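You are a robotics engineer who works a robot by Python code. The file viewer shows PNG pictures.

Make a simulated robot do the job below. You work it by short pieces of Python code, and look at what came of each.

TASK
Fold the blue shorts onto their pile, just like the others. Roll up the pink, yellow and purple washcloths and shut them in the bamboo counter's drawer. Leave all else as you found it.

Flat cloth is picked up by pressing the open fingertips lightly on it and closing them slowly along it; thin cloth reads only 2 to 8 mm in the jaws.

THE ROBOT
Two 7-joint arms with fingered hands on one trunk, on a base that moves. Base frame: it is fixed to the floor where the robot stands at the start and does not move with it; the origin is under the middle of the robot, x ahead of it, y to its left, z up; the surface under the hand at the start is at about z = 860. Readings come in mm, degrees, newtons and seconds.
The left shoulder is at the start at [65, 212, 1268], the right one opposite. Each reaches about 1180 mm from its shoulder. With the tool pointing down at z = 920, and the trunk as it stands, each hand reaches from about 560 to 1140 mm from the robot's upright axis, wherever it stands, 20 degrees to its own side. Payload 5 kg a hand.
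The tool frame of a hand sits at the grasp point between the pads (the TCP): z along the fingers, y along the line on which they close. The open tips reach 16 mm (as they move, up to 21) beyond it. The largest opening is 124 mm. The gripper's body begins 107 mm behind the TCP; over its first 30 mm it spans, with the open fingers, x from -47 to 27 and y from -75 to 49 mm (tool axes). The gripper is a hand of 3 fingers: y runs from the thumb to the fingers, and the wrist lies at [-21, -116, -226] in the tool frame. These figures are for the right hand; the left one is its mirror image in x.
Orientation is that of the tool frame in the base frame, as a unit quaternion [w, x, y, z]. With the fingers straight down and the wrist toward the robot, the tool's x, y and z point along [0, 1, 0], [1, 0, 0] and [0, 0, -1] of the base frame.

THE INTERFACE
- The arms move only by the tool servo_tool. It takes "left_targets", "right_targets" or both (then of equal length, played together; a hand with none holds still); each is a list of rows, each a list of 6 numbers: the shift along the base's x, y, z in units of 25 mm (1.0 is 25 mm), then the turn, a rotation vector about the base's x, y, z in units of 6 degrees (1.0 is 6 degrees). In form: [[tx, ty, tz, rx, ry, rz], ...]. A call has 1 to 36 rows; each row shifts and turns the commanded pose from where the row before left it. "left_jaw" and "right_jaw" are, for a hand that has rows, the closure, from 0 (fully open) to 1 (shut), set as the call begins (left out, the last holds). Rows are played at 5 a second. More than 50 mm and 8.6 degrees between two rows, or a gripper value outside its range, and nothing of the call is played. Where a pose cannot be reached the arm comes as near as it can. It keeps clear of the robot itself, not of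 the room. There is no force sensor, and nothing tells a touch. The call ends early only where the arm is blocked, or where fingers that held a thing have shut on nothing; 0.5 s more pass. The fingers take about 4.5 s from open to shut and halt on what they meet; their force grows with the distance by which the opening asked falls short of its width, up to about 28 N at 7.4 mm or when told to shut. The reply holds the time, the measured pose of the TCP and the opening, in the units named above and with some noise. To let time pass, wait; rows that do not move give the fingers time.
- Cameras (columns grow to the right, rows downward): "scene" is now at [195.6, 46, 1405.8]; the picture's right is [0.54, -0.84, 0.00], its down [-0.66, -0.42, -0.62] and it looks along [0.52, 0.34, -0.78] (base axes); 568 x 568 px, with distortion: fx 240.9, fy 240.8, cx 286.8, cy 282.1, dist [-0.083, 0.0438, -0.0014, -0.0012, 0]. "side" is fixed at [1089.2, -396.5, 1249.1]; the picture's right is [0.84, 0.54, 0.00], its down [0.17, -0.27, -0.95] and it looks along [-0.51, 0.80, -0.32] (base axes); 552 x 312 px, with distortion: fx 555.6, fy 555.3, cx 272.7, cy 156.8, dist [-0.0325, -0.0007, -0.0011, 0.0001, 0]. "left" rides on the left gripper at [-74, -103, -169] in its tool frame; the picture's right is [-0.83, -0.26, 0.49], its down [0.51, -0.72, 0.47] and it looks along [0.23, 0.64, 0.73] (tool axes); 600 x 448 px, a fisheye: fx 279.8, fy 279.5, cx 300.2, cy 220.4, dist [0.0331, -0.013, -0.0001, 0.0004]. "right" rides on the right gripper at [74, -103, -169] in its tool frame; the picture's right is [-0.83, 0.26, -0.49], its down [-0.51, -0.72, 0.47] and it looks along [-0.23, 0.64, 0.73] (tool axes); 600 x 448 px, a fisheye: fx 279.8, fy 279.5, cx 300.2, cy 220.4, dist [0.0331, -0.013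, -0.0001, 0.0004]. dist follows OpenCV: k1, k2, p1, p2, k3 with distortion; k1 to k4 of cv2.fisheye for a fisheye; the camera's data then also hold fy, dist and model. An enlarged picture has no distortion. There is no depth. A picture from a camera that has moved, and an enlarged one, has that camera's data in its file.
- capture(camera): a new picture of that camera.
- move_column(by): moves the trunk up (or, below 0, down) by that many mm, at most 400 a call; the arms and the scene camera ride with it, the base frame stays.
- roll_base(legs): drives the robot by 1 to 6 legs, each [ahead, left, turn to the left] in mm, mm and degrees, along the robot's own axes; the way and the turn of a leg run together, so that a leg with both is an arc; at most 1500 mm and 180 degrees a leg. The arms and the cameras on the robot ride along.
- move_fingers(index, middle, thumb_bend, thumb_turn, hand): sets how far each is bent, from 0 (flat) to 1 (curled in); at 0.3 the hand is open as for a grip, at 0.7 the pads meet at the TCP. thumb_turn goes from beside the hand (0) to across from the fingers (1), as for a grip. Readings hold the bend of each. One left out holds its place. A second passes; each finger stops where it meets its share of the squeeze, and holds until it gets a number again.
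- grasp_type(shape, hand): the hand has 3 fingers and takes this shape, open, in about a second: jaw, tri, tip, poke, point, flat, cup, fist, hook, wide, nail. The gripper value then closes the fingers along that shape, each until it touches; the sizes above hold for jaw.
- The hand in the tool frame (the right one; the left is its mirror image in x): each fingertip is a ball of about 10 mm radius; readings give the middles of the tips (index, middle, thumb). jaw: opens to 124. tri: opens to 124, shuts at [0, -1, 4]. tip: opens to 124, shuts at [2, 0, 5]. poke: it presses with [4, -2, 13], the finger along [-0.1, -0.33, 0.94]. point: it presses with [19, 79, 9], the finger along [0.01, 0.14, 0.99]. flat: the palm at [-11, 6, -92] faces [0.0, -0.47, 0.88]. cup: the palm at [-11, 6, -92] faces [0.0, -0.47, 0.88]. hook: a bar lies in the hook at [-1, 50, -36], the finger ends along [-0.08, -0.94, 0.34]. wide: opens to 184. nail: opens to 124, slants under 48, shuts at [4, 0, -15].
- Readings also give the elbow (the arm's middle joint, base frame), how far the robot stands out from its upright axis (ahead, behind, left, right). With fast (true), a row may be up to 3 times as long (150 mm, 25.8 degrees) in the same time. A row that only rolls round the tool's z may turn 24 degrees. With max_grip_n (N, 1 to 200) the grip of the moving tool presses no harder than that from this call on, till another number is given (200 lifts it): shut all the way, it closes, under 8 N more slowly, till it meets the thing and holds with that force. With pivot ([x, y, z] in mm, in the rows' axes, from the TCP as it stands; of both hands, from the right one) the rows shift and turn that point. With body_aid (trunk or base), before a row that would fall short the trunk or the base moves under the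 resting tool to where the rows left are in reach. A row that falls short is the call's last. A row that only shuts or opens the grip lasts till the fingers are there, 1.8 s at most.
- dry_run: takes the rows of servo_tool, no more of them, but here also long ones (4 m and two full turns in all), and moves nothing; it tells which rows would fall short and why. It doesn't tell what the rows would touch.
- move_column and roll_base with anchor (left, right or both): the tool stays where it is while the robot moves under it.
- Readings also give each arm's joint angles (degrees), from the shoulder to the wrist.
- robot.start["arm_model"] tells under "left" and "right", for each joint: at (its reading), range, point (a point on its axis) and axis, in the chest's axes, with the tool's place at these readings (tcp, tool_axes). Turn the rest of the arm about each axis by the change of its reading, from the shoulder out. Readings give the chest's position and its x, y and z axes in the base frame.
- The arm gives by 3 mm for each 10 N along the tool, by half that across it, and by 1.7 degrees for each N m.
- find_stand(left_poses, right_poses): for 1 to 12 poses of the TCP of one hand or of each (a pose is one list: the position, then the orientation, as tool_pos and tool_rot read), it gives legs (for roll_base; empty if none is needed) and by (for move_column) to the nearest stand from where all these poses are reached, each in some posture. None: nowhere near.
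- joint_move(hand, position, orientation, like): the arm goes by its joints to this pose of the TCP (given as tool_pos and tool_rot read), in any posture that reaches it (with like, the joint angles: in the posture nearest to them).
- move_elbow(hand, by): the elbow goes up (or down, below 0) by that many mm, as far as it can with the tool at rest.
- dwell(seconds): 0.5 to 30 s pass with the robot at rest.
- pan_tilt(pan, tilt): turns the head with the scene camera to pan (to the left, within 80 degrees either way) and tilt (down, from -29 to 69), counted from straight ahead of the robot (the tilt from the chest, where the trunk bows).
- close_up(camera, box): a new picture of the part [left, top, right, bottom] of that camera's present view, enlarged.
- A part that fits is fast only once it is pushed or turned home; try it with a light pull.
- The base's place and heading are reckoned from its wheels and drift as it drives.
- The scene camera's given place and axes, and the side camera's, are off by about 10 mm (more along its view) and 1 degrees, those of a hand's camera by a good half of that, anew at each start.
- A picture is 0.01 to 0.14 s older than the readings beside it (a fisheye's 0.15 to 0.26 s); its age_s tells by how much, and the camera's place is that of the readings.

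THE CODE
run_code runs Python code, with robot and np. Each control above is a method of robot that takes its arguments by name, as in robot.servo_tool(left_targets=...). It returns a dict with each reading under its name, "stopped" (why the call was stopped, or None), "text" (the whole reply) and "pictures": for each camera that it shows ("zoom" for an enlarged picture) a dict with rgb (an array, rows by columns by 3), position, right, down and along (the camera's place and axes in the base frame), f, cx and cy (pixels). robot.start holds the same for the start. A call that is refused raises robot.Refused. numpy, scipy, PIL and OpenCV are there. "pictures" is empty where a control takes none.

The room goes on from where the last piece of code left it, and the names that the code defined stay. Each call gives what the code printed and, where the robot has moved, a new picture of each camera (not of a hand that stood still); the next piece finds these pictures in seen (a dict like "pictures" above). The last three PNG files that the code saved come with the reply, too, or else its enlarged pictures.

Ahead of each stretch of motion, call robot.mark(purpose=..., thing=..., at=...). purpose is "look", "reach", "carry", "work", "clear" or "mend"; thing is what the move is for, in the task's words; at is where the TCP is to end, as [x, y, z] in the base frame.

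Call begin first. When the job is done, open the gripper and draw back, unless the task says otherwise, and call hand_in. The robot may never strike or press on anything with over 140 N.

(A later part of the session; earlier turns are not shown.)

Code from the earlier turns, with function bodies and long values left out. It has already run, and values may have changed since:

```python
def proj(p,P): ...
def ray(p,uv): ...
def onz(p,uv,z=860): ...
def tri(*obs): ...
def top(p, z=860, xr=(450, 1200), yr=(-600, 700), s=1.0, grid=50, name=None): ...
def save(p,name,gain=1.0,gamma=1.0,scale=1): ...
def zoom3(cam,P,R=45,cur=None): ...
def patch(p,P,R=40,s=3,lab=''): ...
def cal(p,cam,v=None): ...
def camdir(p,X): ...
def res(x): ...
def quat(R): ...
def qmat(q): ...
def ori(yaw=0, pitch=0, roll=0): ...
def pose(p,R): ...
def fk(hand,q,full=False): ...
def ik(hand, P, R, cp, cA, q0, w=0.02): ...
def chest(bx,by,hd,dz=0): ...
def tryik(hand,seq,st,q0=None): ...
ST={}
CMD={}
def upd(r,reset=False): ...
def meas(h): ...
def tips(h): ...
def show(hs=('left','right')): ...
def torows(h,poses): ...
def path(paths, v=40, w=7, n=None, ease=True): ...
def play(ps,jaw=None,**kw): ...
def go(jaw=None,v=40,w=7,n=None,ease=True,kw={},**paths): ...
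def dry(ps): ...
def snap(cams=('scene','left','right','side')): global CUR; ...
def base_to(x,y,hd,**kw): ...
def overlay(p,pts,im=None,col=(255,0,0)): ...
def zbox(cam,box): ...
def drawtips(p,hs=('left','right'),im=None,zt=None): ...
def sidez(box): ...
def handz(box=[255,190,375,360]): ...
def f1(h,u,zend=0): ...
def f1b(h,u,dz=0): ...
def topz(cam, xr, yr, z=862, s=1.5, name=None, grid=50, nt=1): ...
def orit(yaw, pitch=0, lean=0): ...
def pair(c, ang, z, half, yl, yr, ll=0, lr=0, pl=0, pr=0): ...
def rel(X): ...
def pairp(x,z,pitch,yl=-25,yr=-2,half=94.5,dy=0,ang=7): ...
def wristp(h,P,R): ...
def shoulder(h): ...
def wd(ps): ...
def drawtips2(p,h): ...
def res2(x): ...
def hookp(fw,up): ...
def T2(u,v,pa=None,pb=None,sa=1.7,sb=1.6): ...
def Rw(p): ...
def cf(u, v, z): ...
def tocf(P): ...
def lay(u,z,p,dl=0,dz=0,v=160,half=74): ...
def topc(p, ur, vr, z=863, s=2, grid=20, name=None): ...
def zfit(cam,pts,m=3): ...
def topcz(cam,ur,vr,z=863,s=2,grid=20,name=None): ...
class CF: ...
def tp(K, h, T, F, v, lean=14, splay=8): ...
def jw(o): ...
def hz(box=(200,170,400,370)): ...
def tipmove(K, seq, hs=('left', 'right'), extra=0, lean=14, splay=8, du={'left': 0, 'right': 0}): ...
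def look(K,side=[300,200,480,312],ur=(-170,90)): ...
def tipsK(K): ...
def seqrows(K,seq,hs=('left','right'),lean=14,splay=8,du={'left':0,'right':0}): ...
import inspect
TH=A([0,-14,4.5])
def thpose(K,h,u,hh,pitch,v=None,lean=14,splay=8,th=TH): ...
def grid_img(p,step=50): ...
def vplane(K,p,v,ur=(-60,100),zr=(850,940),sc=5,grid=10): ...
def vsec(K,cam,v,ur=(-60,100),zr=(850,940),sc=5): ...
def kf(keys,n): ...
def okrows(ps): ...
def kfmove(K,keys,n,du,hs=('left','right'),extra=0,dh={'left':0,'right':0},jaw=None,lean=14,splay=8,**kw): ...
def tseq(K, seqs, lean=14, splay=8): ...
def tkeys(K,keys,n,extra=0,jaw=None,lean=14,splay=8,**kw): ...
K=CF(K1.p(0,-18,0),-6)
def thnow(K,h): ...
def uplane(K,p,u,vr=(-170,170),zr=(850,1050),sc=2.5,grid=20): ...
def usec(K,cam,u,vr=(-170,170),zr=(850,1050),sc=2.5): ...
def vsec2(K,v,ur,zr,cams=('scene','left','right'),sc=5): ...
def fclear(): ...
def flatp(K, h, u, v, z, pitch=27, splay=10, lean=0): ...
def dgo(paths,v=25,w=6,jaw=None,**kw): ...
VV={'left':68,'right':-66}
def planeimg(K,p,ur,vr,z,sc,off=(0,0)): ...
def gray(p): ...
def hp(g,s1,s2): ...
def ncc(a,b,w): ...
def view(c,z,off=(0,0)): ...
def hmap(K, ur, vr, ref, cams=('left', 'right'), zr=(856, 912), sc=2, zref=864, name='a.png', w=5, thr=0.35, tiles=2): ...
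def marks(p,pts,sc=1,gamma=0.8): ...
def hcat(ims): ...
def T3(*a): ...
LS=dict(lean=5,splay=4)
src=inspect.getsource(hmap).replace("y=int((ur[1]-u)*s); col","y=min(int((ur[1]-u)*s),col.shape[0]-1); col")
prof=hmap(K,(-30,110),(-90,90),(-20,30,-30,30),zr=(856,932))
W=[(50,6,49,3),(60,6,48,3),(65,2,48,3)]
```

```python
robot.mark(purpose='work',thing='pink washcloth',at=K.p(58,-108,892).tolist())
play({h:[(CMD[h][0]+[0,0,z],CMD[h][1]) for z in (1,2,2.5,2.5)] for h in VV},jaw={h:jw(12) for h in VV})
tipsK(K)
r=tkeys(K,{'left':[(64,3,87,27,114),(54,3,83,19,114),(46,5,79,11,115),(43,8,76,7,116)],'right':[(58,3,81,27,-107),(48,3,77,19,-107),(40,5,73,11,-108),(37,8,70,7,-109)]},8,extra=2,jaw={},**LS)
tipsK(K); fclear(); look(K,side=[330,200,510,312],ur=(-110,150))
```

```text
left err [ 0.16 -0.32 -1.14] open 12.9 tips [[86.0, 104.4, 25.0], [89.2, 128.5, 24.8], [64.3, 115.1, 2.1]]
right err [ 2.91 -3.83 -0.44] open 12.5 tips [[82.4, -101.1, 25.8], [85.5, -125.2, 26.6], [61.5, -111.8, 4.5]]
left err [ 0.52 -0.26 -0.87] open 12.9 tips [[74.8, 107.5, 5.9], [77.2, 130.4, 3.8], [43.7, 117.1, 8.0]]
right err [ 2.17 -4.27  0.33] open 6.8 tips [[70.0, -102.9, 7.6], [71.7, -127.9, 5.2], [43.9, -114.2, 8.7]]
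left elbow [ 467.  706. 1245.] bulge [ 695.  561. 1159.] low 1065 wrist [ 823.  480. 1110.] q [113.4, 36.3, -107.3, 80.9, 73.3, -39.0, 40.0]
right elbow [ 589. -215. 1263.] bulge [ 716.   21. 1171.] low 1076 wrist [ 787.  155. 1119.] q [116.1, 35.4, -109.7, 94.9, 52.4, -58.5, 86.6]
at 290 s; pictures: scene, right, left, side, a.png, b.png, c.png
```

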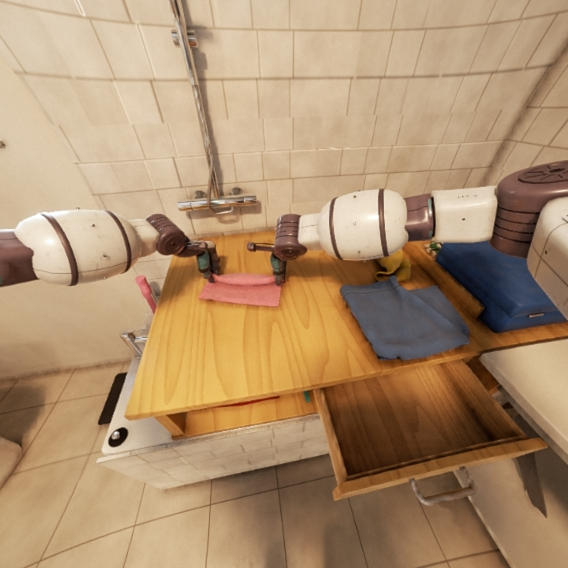

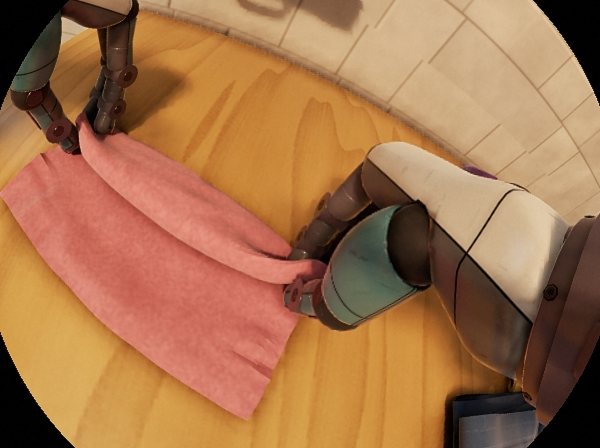

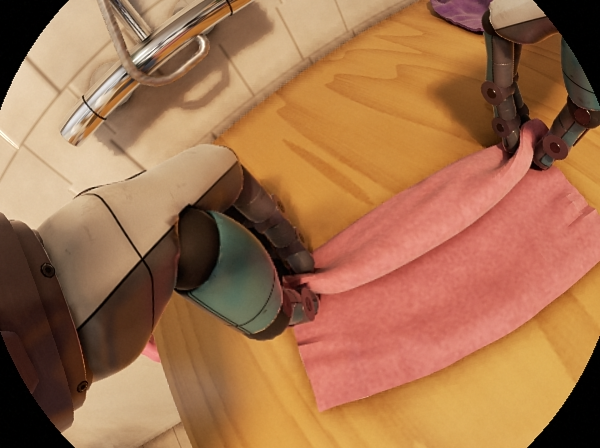

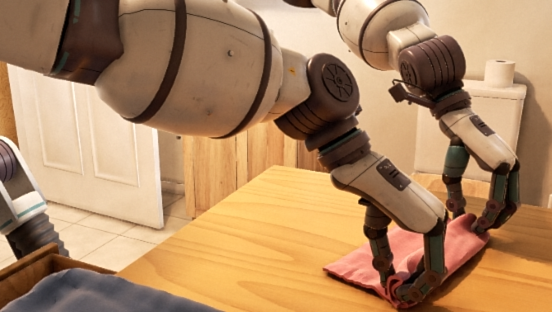

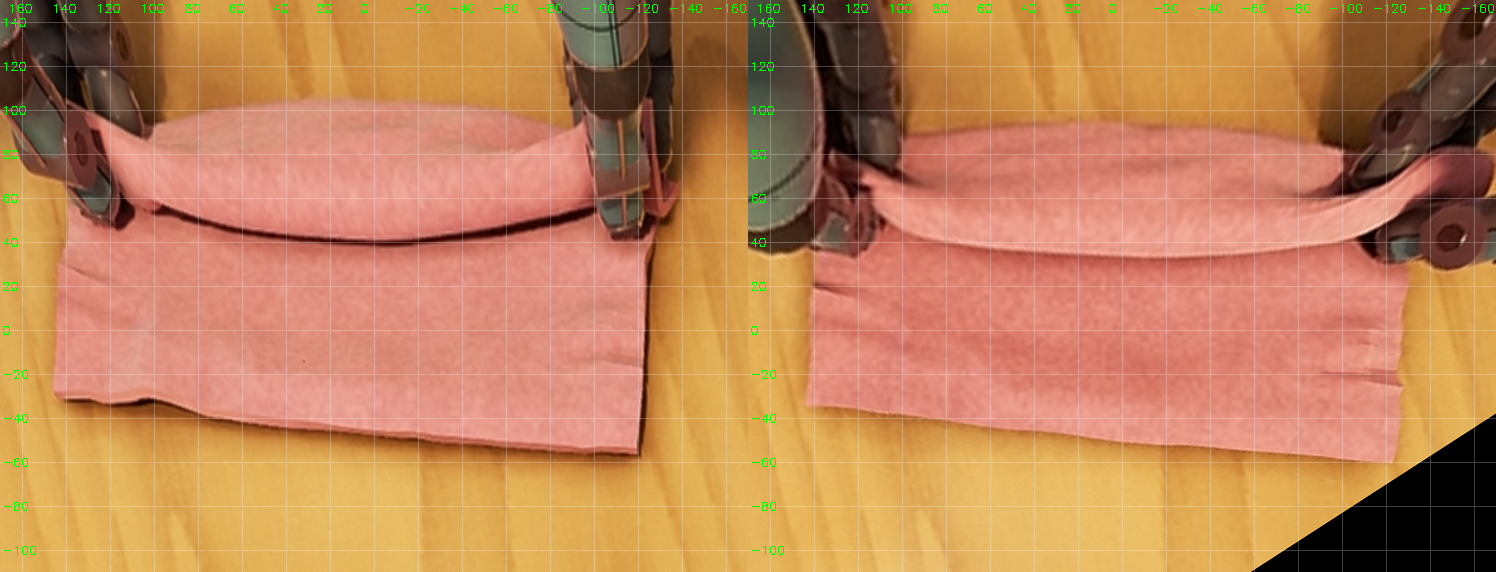

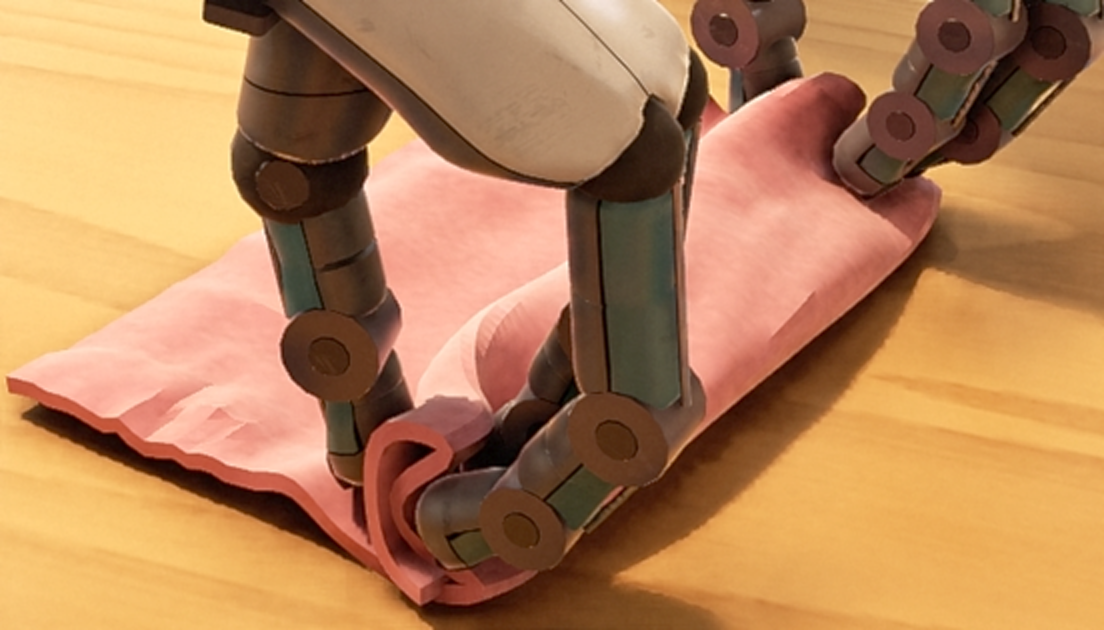

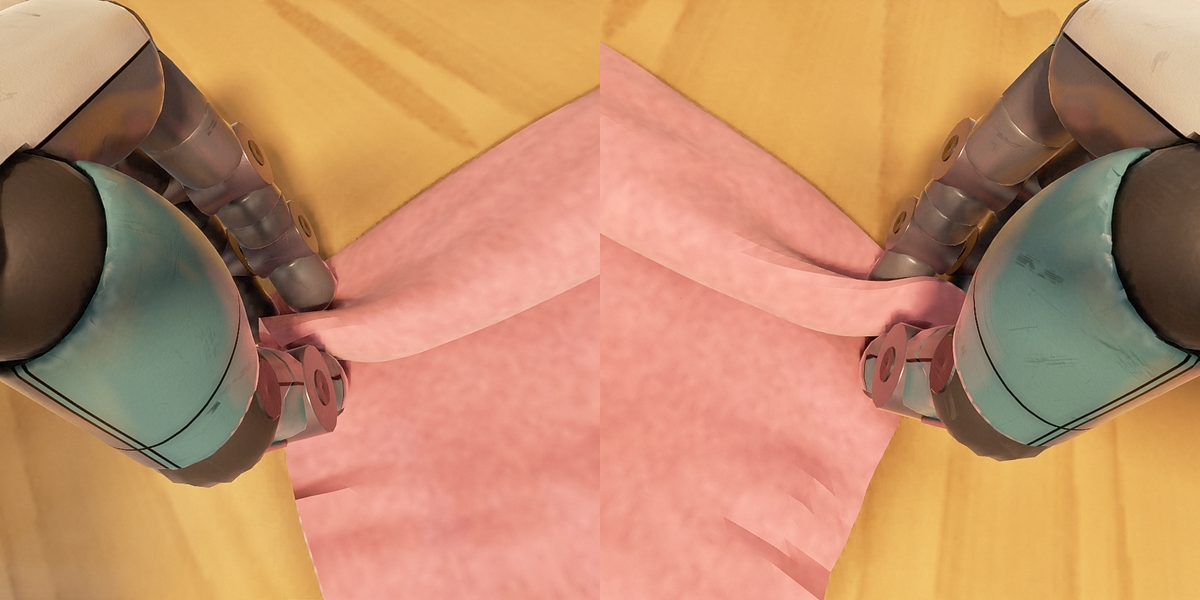

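```python
robot.mark(purpose='reach',thing='pink washcloth',at=K.p(85,-78,915).tolist())
r=tkeys(K,{'left':[(43,8,76,7,116),(36,9,77,8,116),(30,12,78,11,116)],'right':[(37,8,70,7,-109),(30,9,71,8,-109),(24,12,72,11,-109)]},4,**LS)
r=tkeys(K,{'left':[(30,12,78,11,116),(31,30,79,28,114),(44,42,92,38,104),(62,40,110,32,93)],'right':[(24,12,72,11,-109),(25,30,73,28,-107),(38,42,86,38,-90),(54,40,102,32,-72)]},7,jaw={},**LS)
tipsK(K); fclear(); look(K,side=[330,200,510,312],ur=(-110,150))
```

```text
left err [-0.18 -0.26 -0.95] open 26.2 tips [[108.9, 81.9, 31.6], [109.5, 106.7, 29.3], [63.5, 94.8, 39.2]]
right err [ 2.29 -4.04  0.45] open 26.2 tips [[103.3, -64.9, 32.6], [103.9, -89.9, 30.4], [57.8, -77.1, 39.9]]
left elbow [ 502.  658. 1255.] bulge [ 743.  525. 1189.] low 1100 wrist [ 879.  450. 1152.] q [114.5, 29.2, -104.7, 70.7, 86.2, -48.6, 29.9]
right elbow [ 607. -169. 1273.] bulge [ 760.   58. 1200.] low 1110 wrist [ 846.  186. 1160.] q [117.1, 29.6, -106.8, 83.8, 67.8, -59.7, 75.0]
at 294 s; pictures: scene, right, left, side, a.png, b.png, c.png
```

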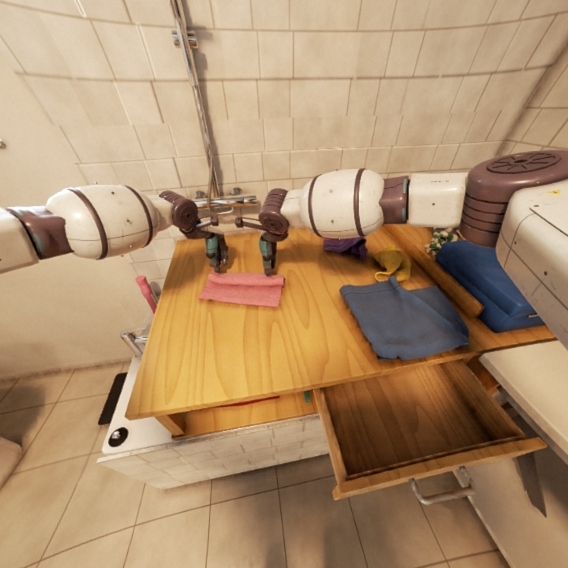

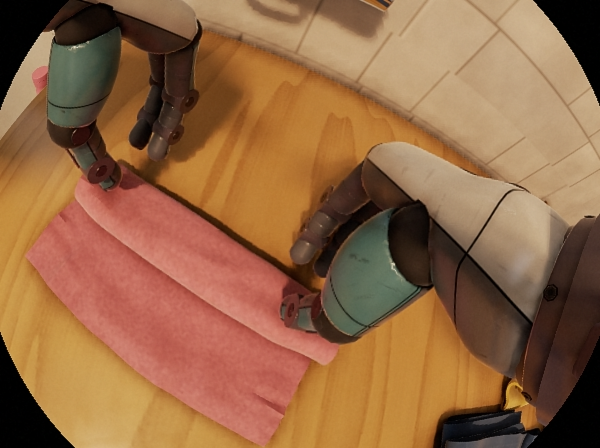

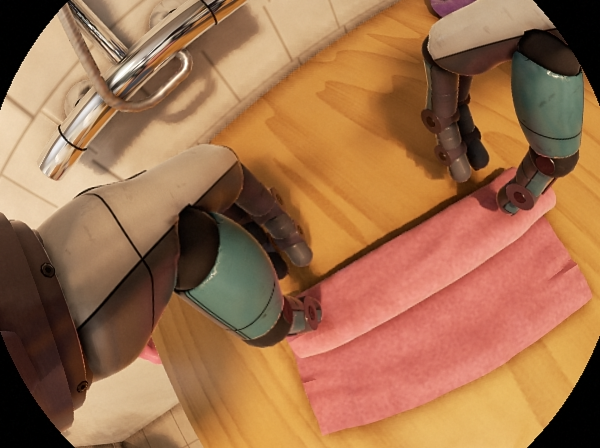

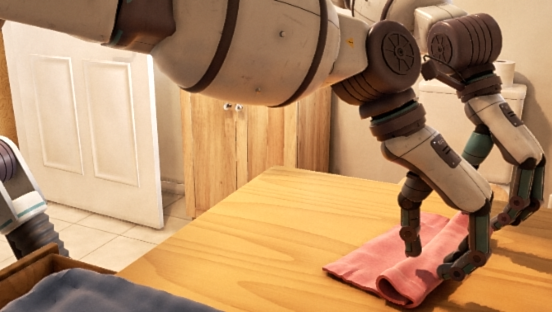

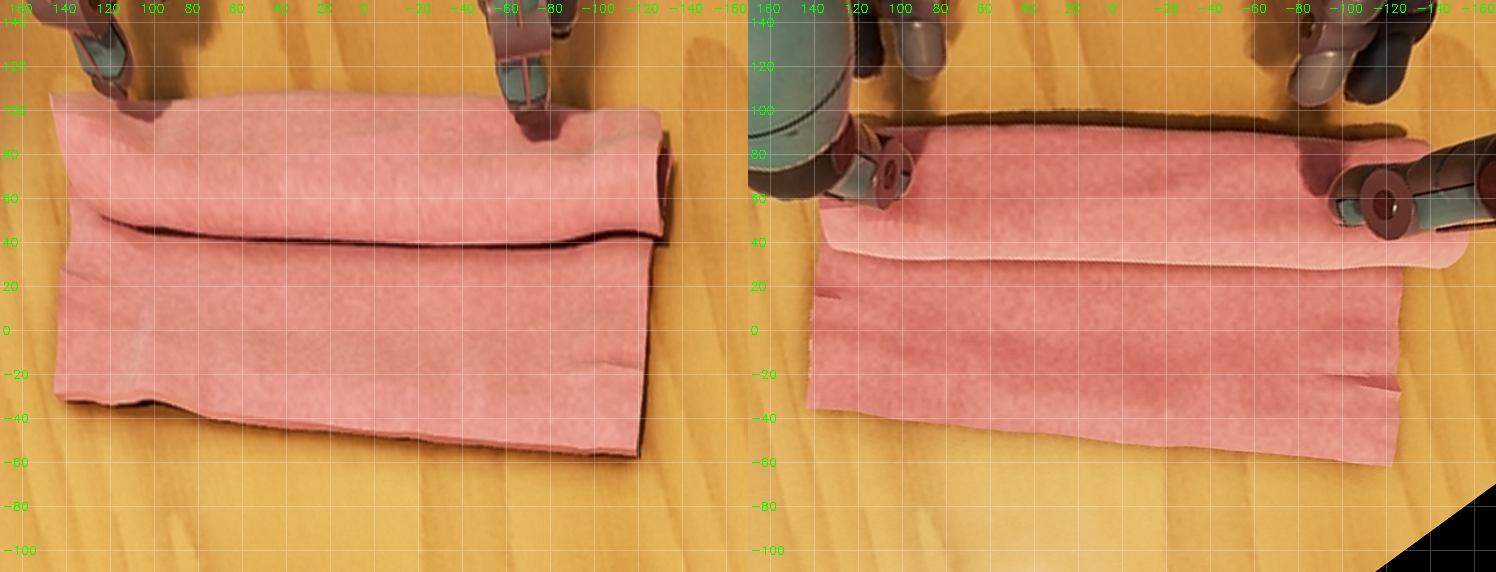

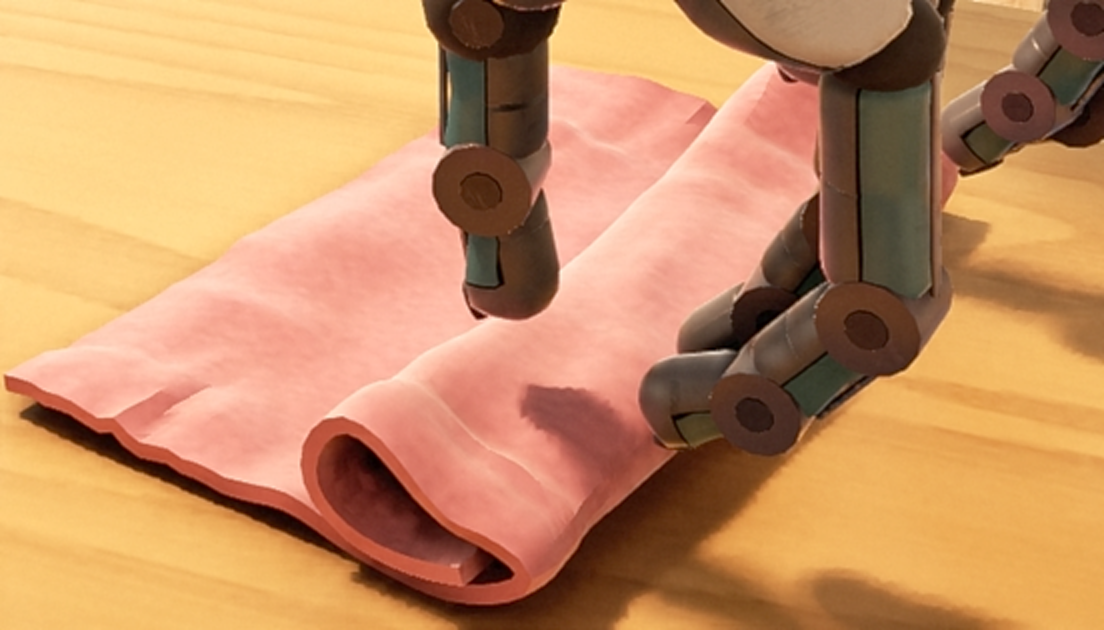

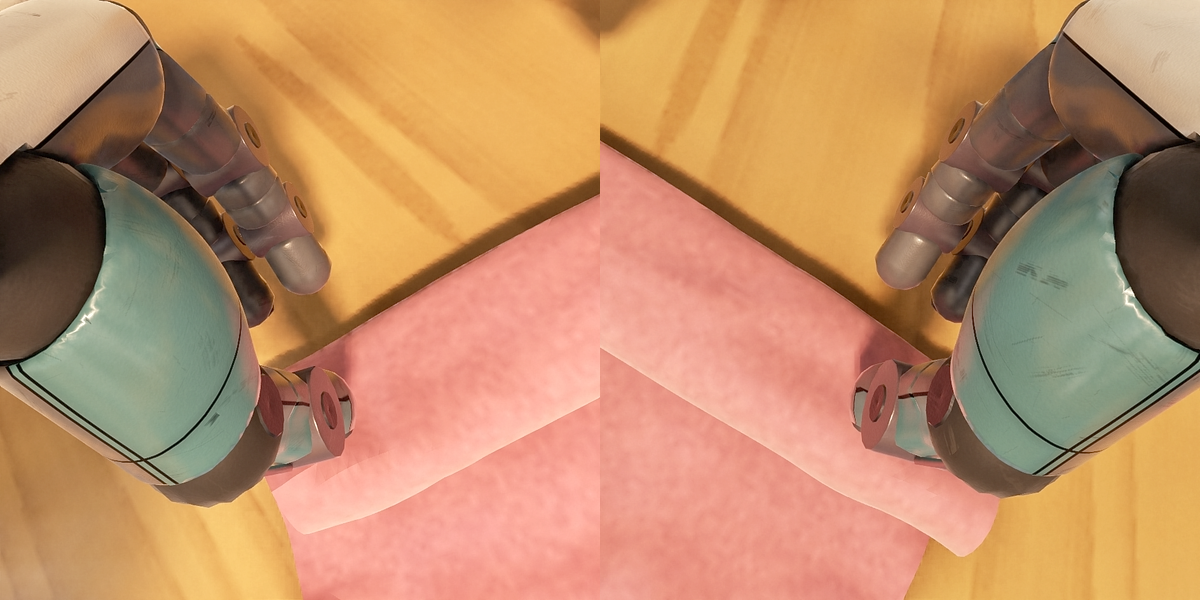

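```python
robot.mark(purpose='work',thing='pink washcloth',at=K.p(70,-75,893).tolist())
r=tkeys(K,{'left':[(62,40,110,32,93),(61,22,109,10,92),(61,9,108,-2,92)],'right':[(54,40,102,32,-72),(53,22,101,10,-71),(53,10,100,-1,-71)]},5,jaw={},**LS)
r=tkeys(K,{'left':[(61,9,108,-2,92),(61,8,97,3,92),(61,8,88,12,92)],'right':[(53,10,100,-1,-71),(53,9,89,4,-71),(53,9,80,13,-71)]},5,extra=2,jaw={'left':1.0,'right':1.0},**LS)
tipsK(K); print(ST['left_fingertips'],ST['right_fingertips']); fclear(); look(K,side=[330,200,510,312],ur=(-110,150))
```

```text
left err [-0.55 -1.21 -0.11] open 0.0 tips [[82.8, 81.2, 10.9], [84.0, 106.0, 8.7], [62.9, 90.7, 7.9]]
right err [ 2.02 -3.28  0.29] open 0.0 tips [[76.9, -70.0, 12.1], [76.3, -89.6, 10.0], [56.0, -76.5, 10.6]]
[[-8.8, 8.9, 5.4], [16.1, 8.1, 5.4], [-0.8, -11.8, 4.5]] [[3.4, 7.9, 4.9], [-16.2, 5.6, 5.2], [-1.4, -13.4, 2.8]]
left elbow [ 463.  710. 1235.] bulge [ 676.  548. 1143.] low 1048 wrist [ 796.  457. 1091.] q [111.9, 36.9, -107.2, 85.8, 52.8, -33.6, 57.3]
right elbow [ 601. -185. 1257.] bulge [ 705.   59. 1156.] low 1059 wrist [ 764.  196. 1100.] q [115.3, 31.5, -111.2, 95.7, 38.2, -60.7, 97.2]
at 297 s; pictures: scene, right, left, side, a.png, b.png, c.png
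```

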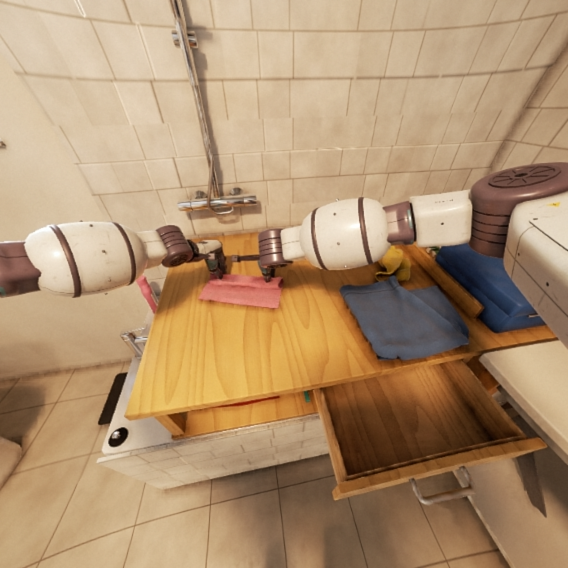

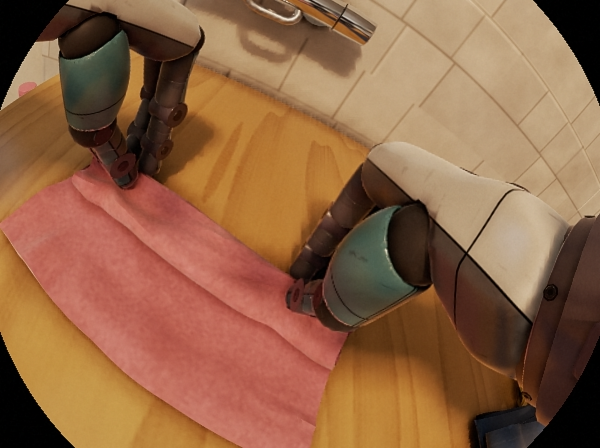

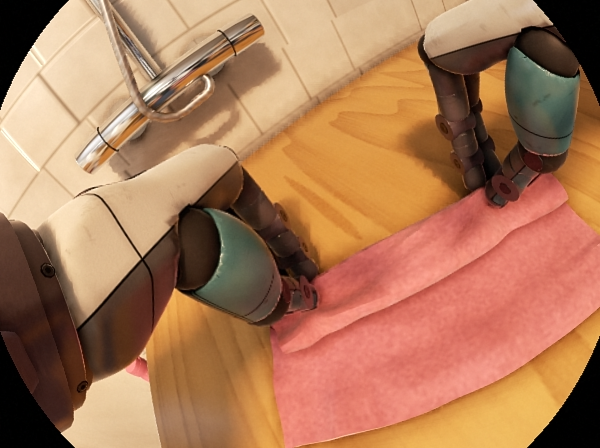

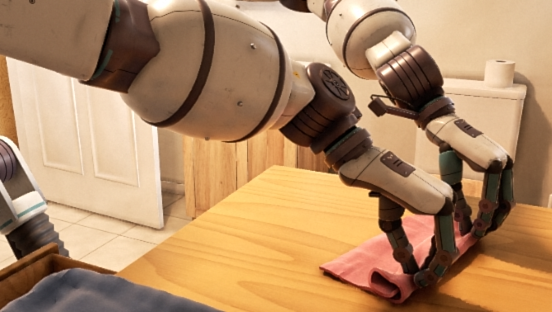

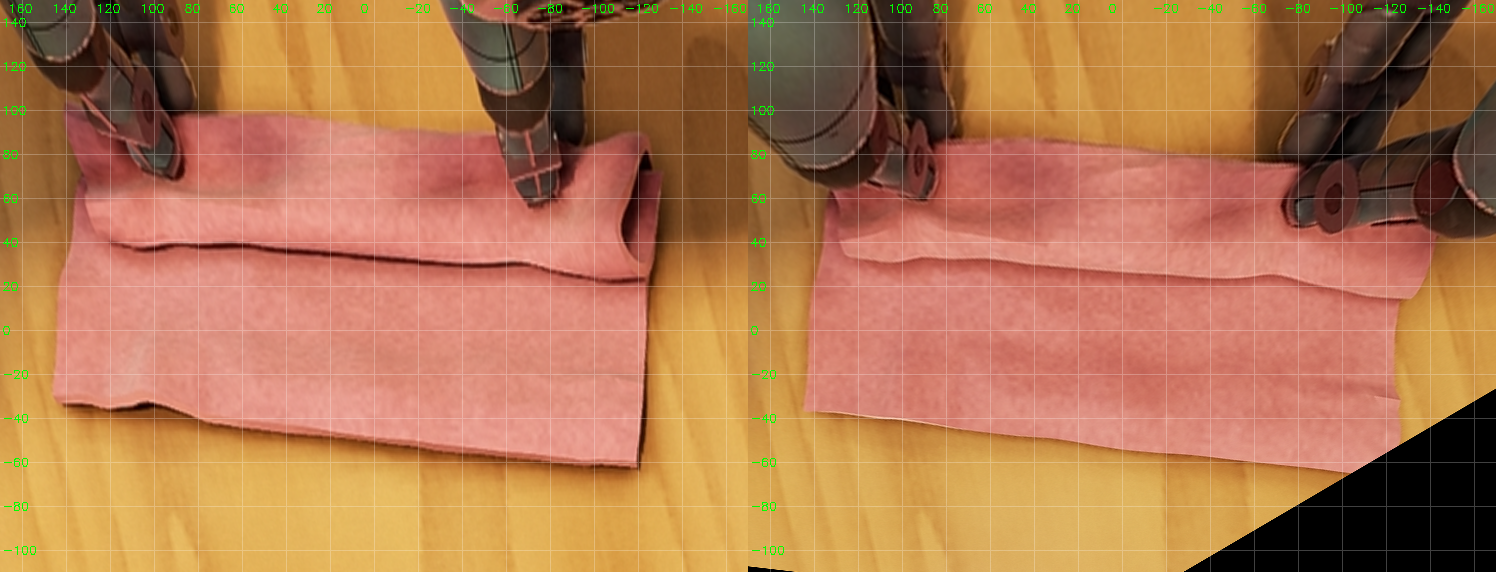

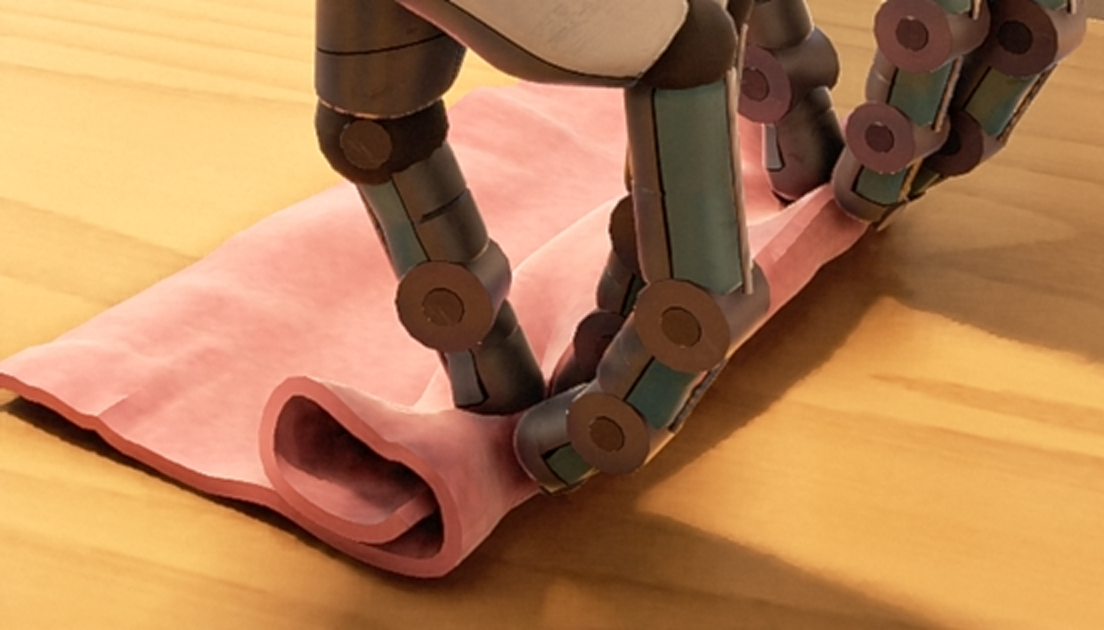

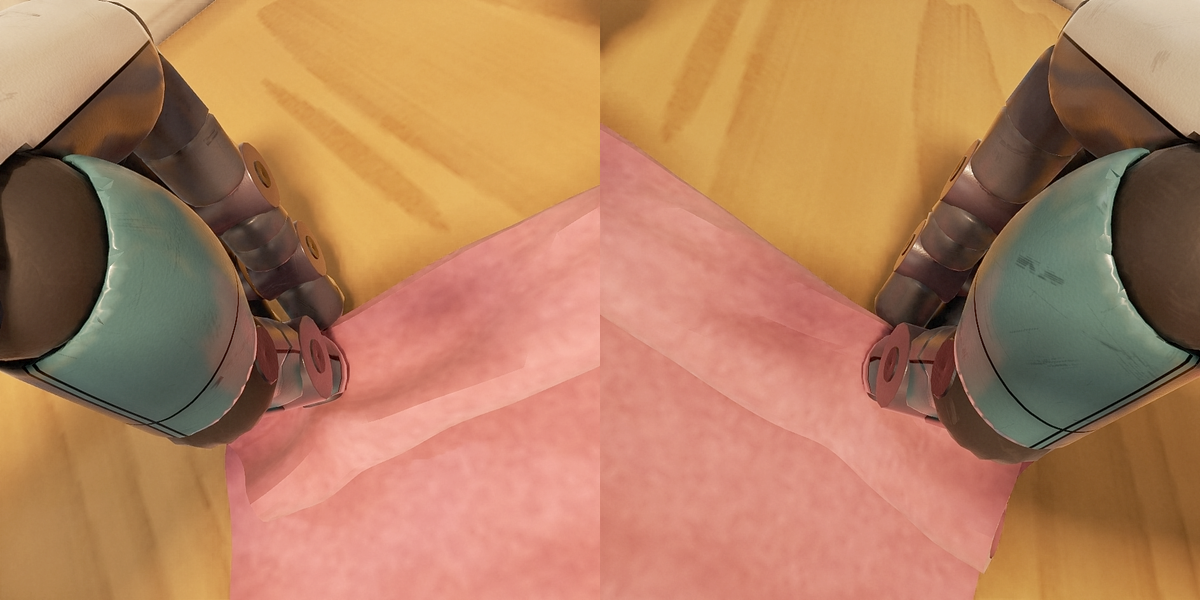

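```python
print({h:thnow(K,h) for h in VV})
W=[(60,20,8),(52,34,6),(30,45,8)]
robot.mark(purpose='work',thing='pink washcloth',at=K.p(-35,-73,897).tolist())
dgo({'left':[thpose(K,'left',a,b,c,v=93,**LS) for a,b,c in W],'right':[thpose(K,'right',a-9,b+1,c,v=-73,**LS) for a,b,c in W]},v=9,w=6)
print(ST['left_fingertips'],ST['right_fingertips']); fclear(); look(K,side=[300,190,490,305],ur=(-110,150))
```

```text
{'left': (np.float64(61.2), np.float64(92.9), np.float64(7.600000000000023)), 'right': (np.float64(53.2), np.float64(-71.9), np.float64(8.600000000000023))}
[[-8.8, 8.9, 5.4], [16.1, 8.1, 5.4], [-0.8, -11.8, 4.5]] [[3.4, 7.9, 4.9], [-14.9, 5.5, 6.2], [-1.4, -13.4, 2.8]]
left elbow [ 444.  733. 1259.] bulge [ 651.  558. 1176.] low 1083 wrist [ 768.  460. 1129.] q [115.4, 40.5, -107.6, 92.8, 53.6, -37.0, 58.6]
right elbow [ 596. -199. 1280.] bulge [ 685.   55. 1189.] low 1094 wrist [ 735.  197. 1138.] q [118.5, 33.3, -110.5, 102.1, 40.7, -64.8, 97.7]
at 300 s; pictures: scene, right, left, side, a.png, b.png, c.png
```

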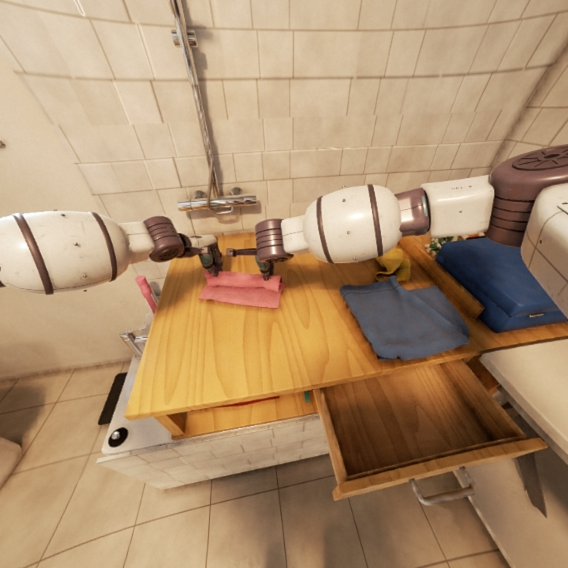

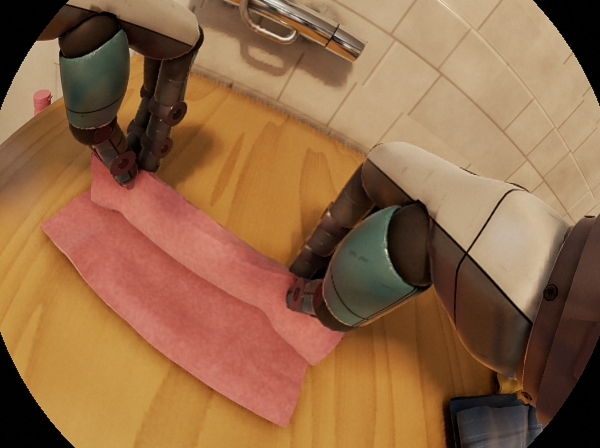

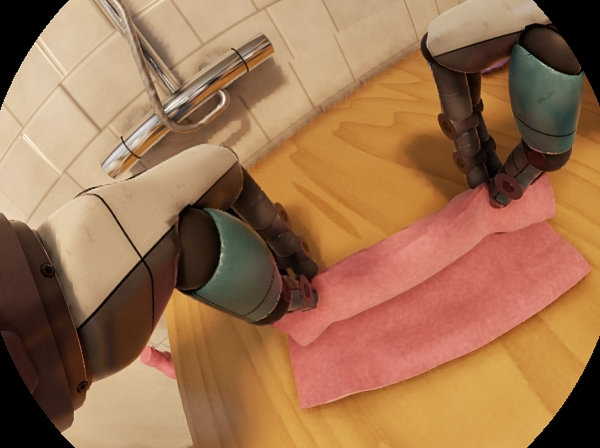

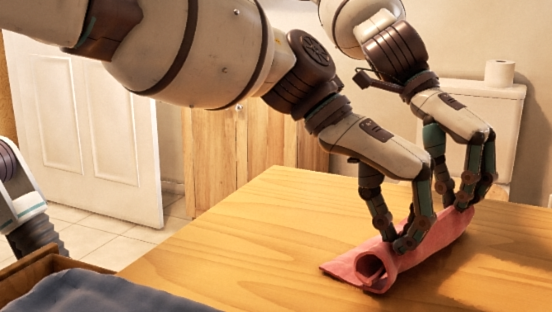

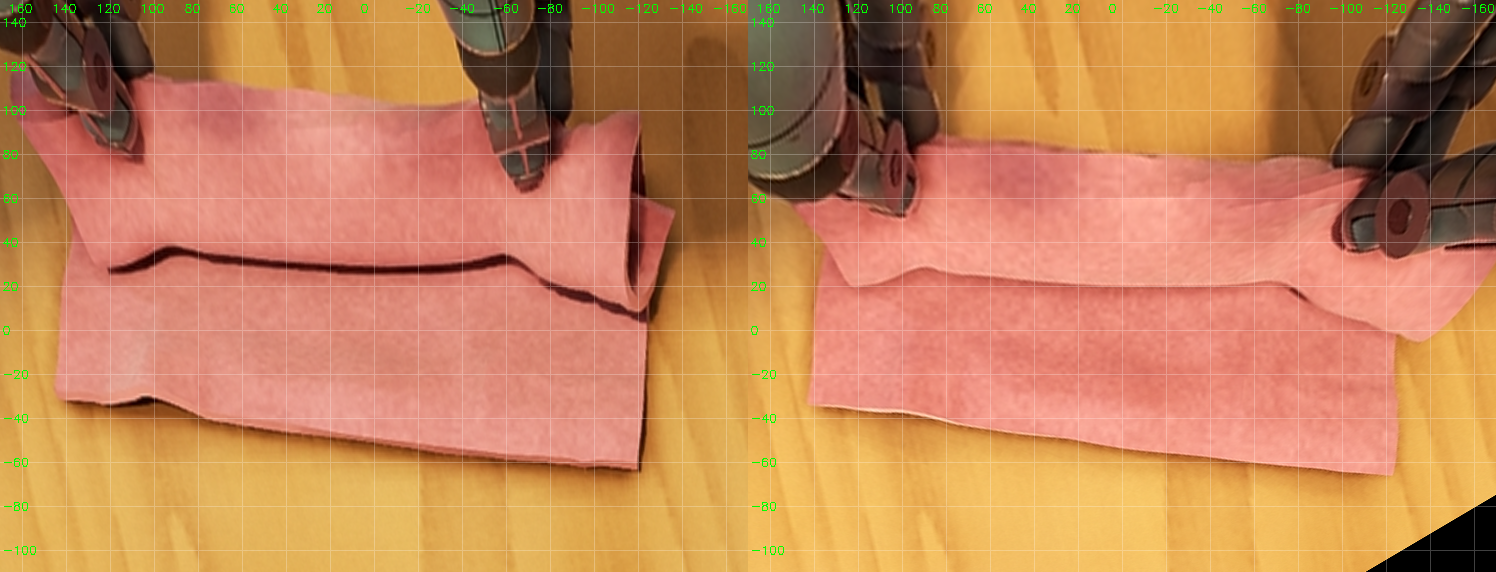

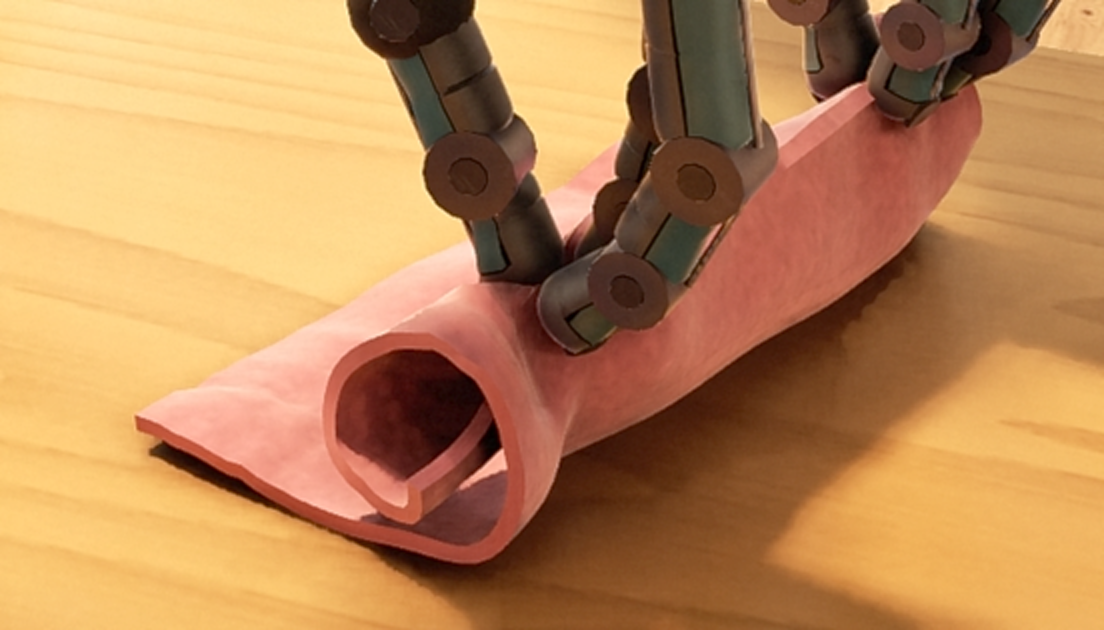

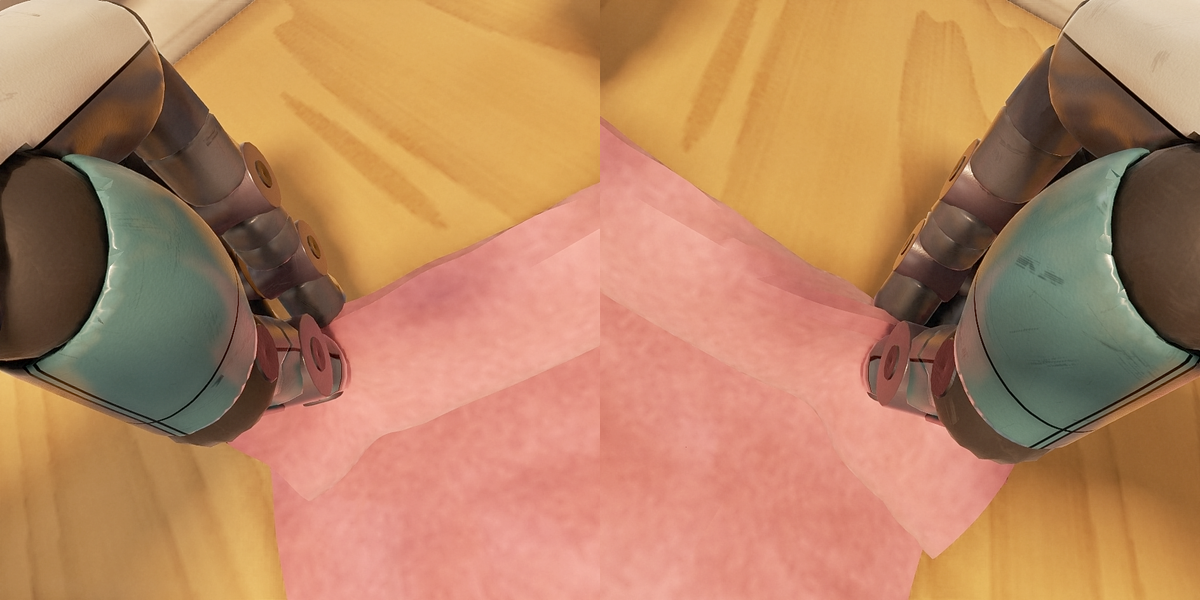

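```python
import inspect
show()
tipsK(K)
print(K.__dict__)
```

```text
t 299.6 stopped None base [58.7, 182.7, 7.5] chest [106.3, 188.5, 1274.4]
left [905.9 395.9 924.1] err [ 0.46 -1.05 -1.37] rot err [-0.23  0.15  0.23] open 0.0 bend [0.69, 0.7, 0.7, 1.0] 
   tips [[-8.8, 8.9, 5.4], [16.1, 8.1, 5.4], [-0.8, -11.8, 4.5]] world [[913.7, 385.2, 920.8], [917.4, 409.8, 918.6], [894.8, 396.6, 918.0]] 
   q [115.4, 40.5, -107.6, 92.8, 53.6, -37.0, 58.6] elbow [444.1, 733.0, 1259.0]
right [881.4 230.3 932. ] err [ 2.14 -3.66 -0.77] rot err [-0.23  0.45  0.19] open 0.0 bend [0.7, 0.7, 0.68, 1.0] 
   tips [[3.4, 7.9, 4.9], [-14.9, 5.5, 6.2], [-1.4, -13.4, 2.8]] world [[890.0, 233.8, 928.5], [887.4, 215.7, 925.6], [868.5, 229.5, 927.3]] 
   q [118.5, 33.3, -110.5, 102.1, 40.7, -64.8, 97.7] elbow [596.0, -198.9, 1279.8]
left err [ 0.46 -1.05 -1.37] open 0.0 tips [[52.6, 81.6, 46.8], [53.7, 106.4, 44.6], [32.7, 91.0, 44.0]]
right err [ 2.14 -3.66 -0.77] open 0.0 tips [[44.9, -71.5, 48.2], [44.2, -89.7, 45.3], [24.0, -78.0, 47.0]]
{'O': array([852.82, 309.56,   0.  ]), 'yaw': -6, 'u': array([ 0.99, -0.1 ,  0.  ]), 'v': array([0.1 , 0.99, 0.  ])}
at 300 s; pictures: none, as the robot has not moved
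```

```python
look(K)
print(LS, TH, thnow(K,'left'), thnow(K,'right'))
```

```text
{'lean': 5, 'splay': 4} [  0.  -14.    4.5] (np.float64(30.0), np.float64(93.0), np.float64(45.0)) (np.float64(21.0), np.float64(-73.0), np.float64(46.0))
at 300 s; pictures: a.png, b.png, c.png
```

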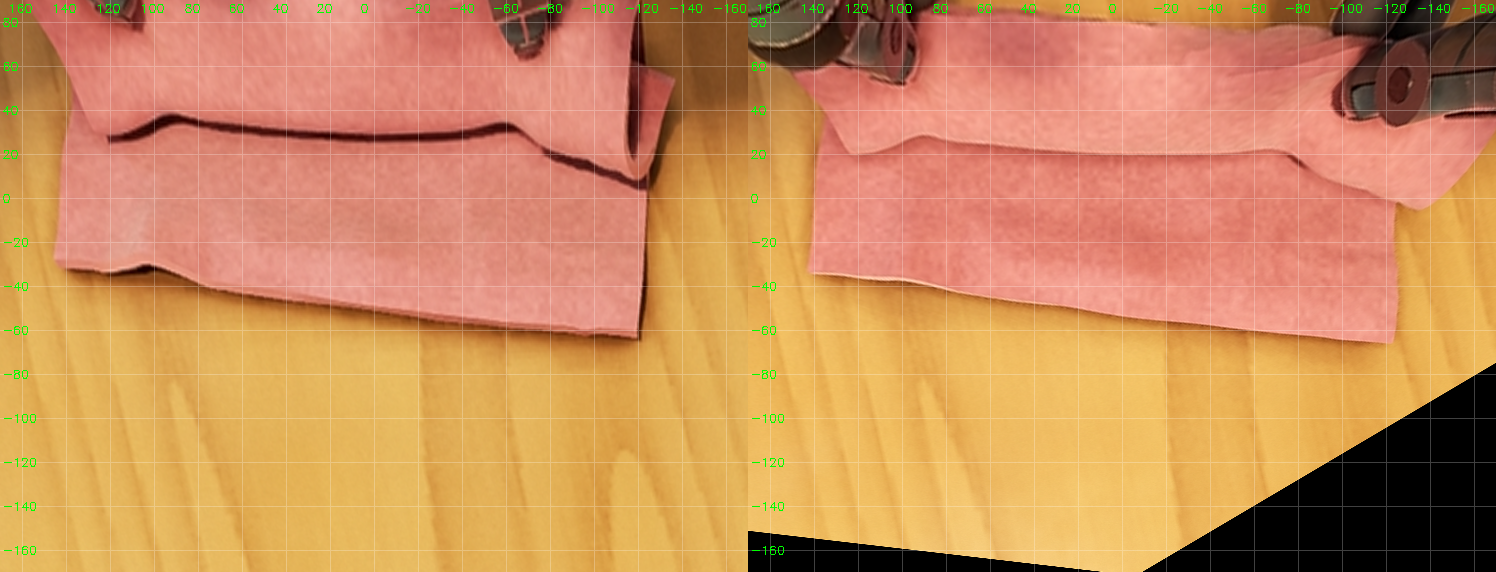

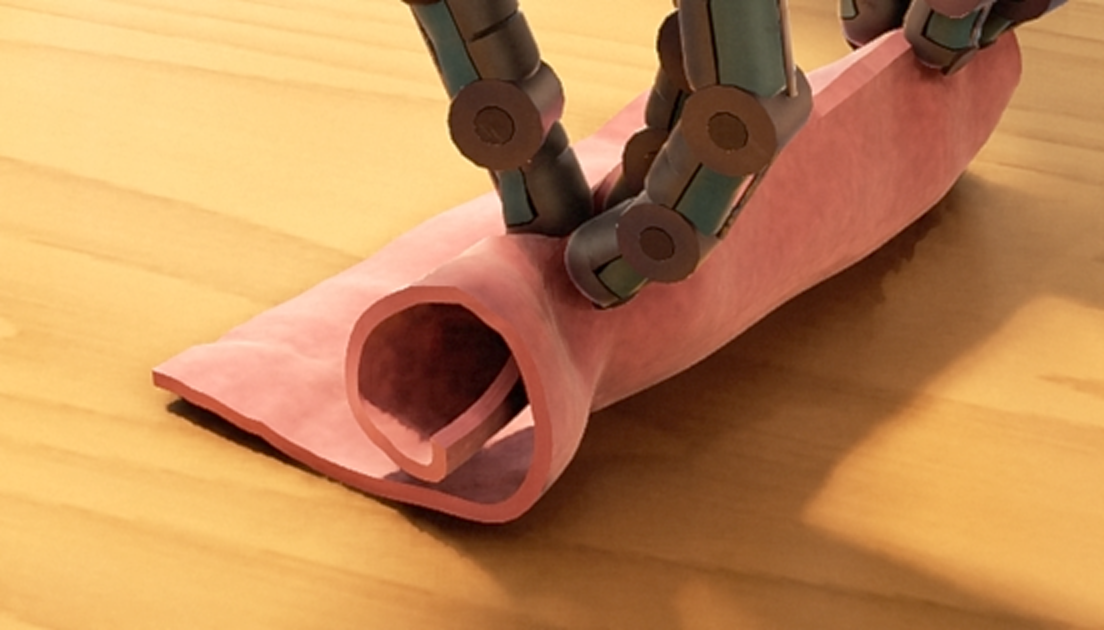

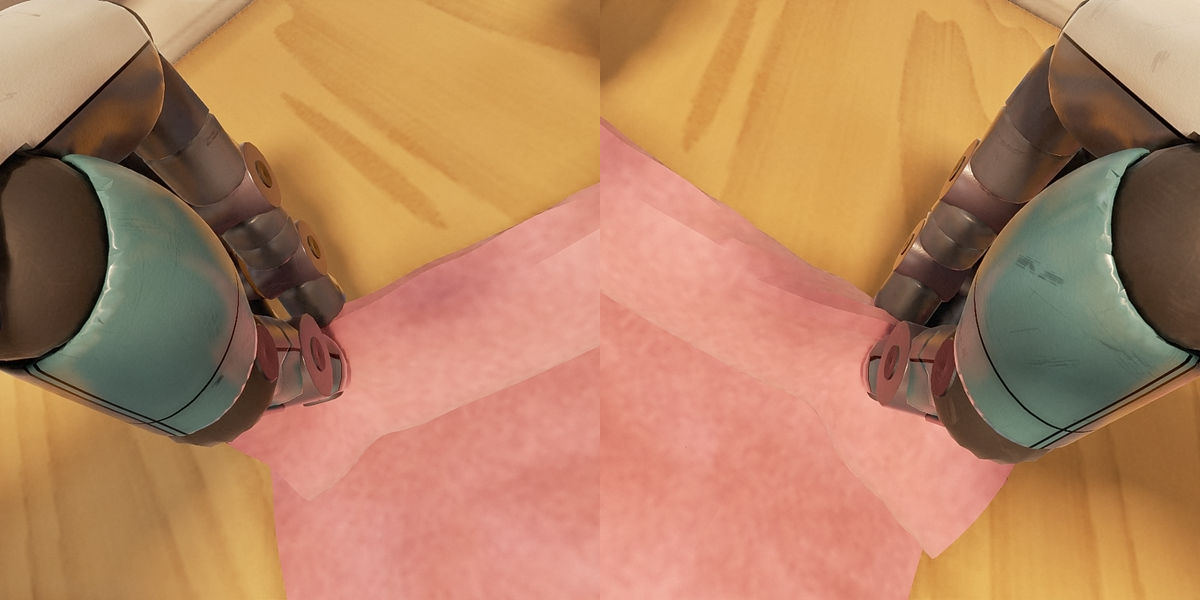

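```python
def flipkeys(keys,du=-9,vl=93,vr=-73):
    return {'left':[thpose(K,'left',u,h,p,v=vl,**LS) for u,h,p in keys],'right':[thpose(K,'right',u+du,h+1,p,v=vr,**LS) for u,h,p in keys]}
ps=flipkeys([(14,47,12),(-5,42,26),(-21,30,38)])
robot.mark(purpose='work',thing='pink washcloth',at=ps['left'][-1][0].tolist())
dgo(ps,v=9,w=4)
tipsK(K); fclear(); look(K)
```

```text
left err [-0.05 -0.71 -1.3 ] open 0.0 tips [[-2.9, 81.8, 43.4], [-1.4, 106.7, 41.1], [-17.7, 90.5, 30.8]]
right err [ 2.43 -3.51  0.1 ] open 0.0 tips [[-10.2, -71.3, 44.4], [-8.4, -89.3, 42.5], [-27.7, -77.8, 32.8]]
left elbow [ 339.  792. 1127.] bulge [ 525.  589. 1059.] low 970 wrist [ 629.  475. 1020.] q [88.9, 52.3, -88.3, 109.4, -12.9, -38.1, 92.8]
right elbow [ 601. -182. 1231.] bulge [ 597.   71. 1102.] low 998 wrist [ 595.  213. 1029.] q [112.4, 30.9, -118.7, 115.2, 0.0, -88.4, 117.6]
at 302 s; pictures: scene, right, left, side, a.png, b.png, c.png
```

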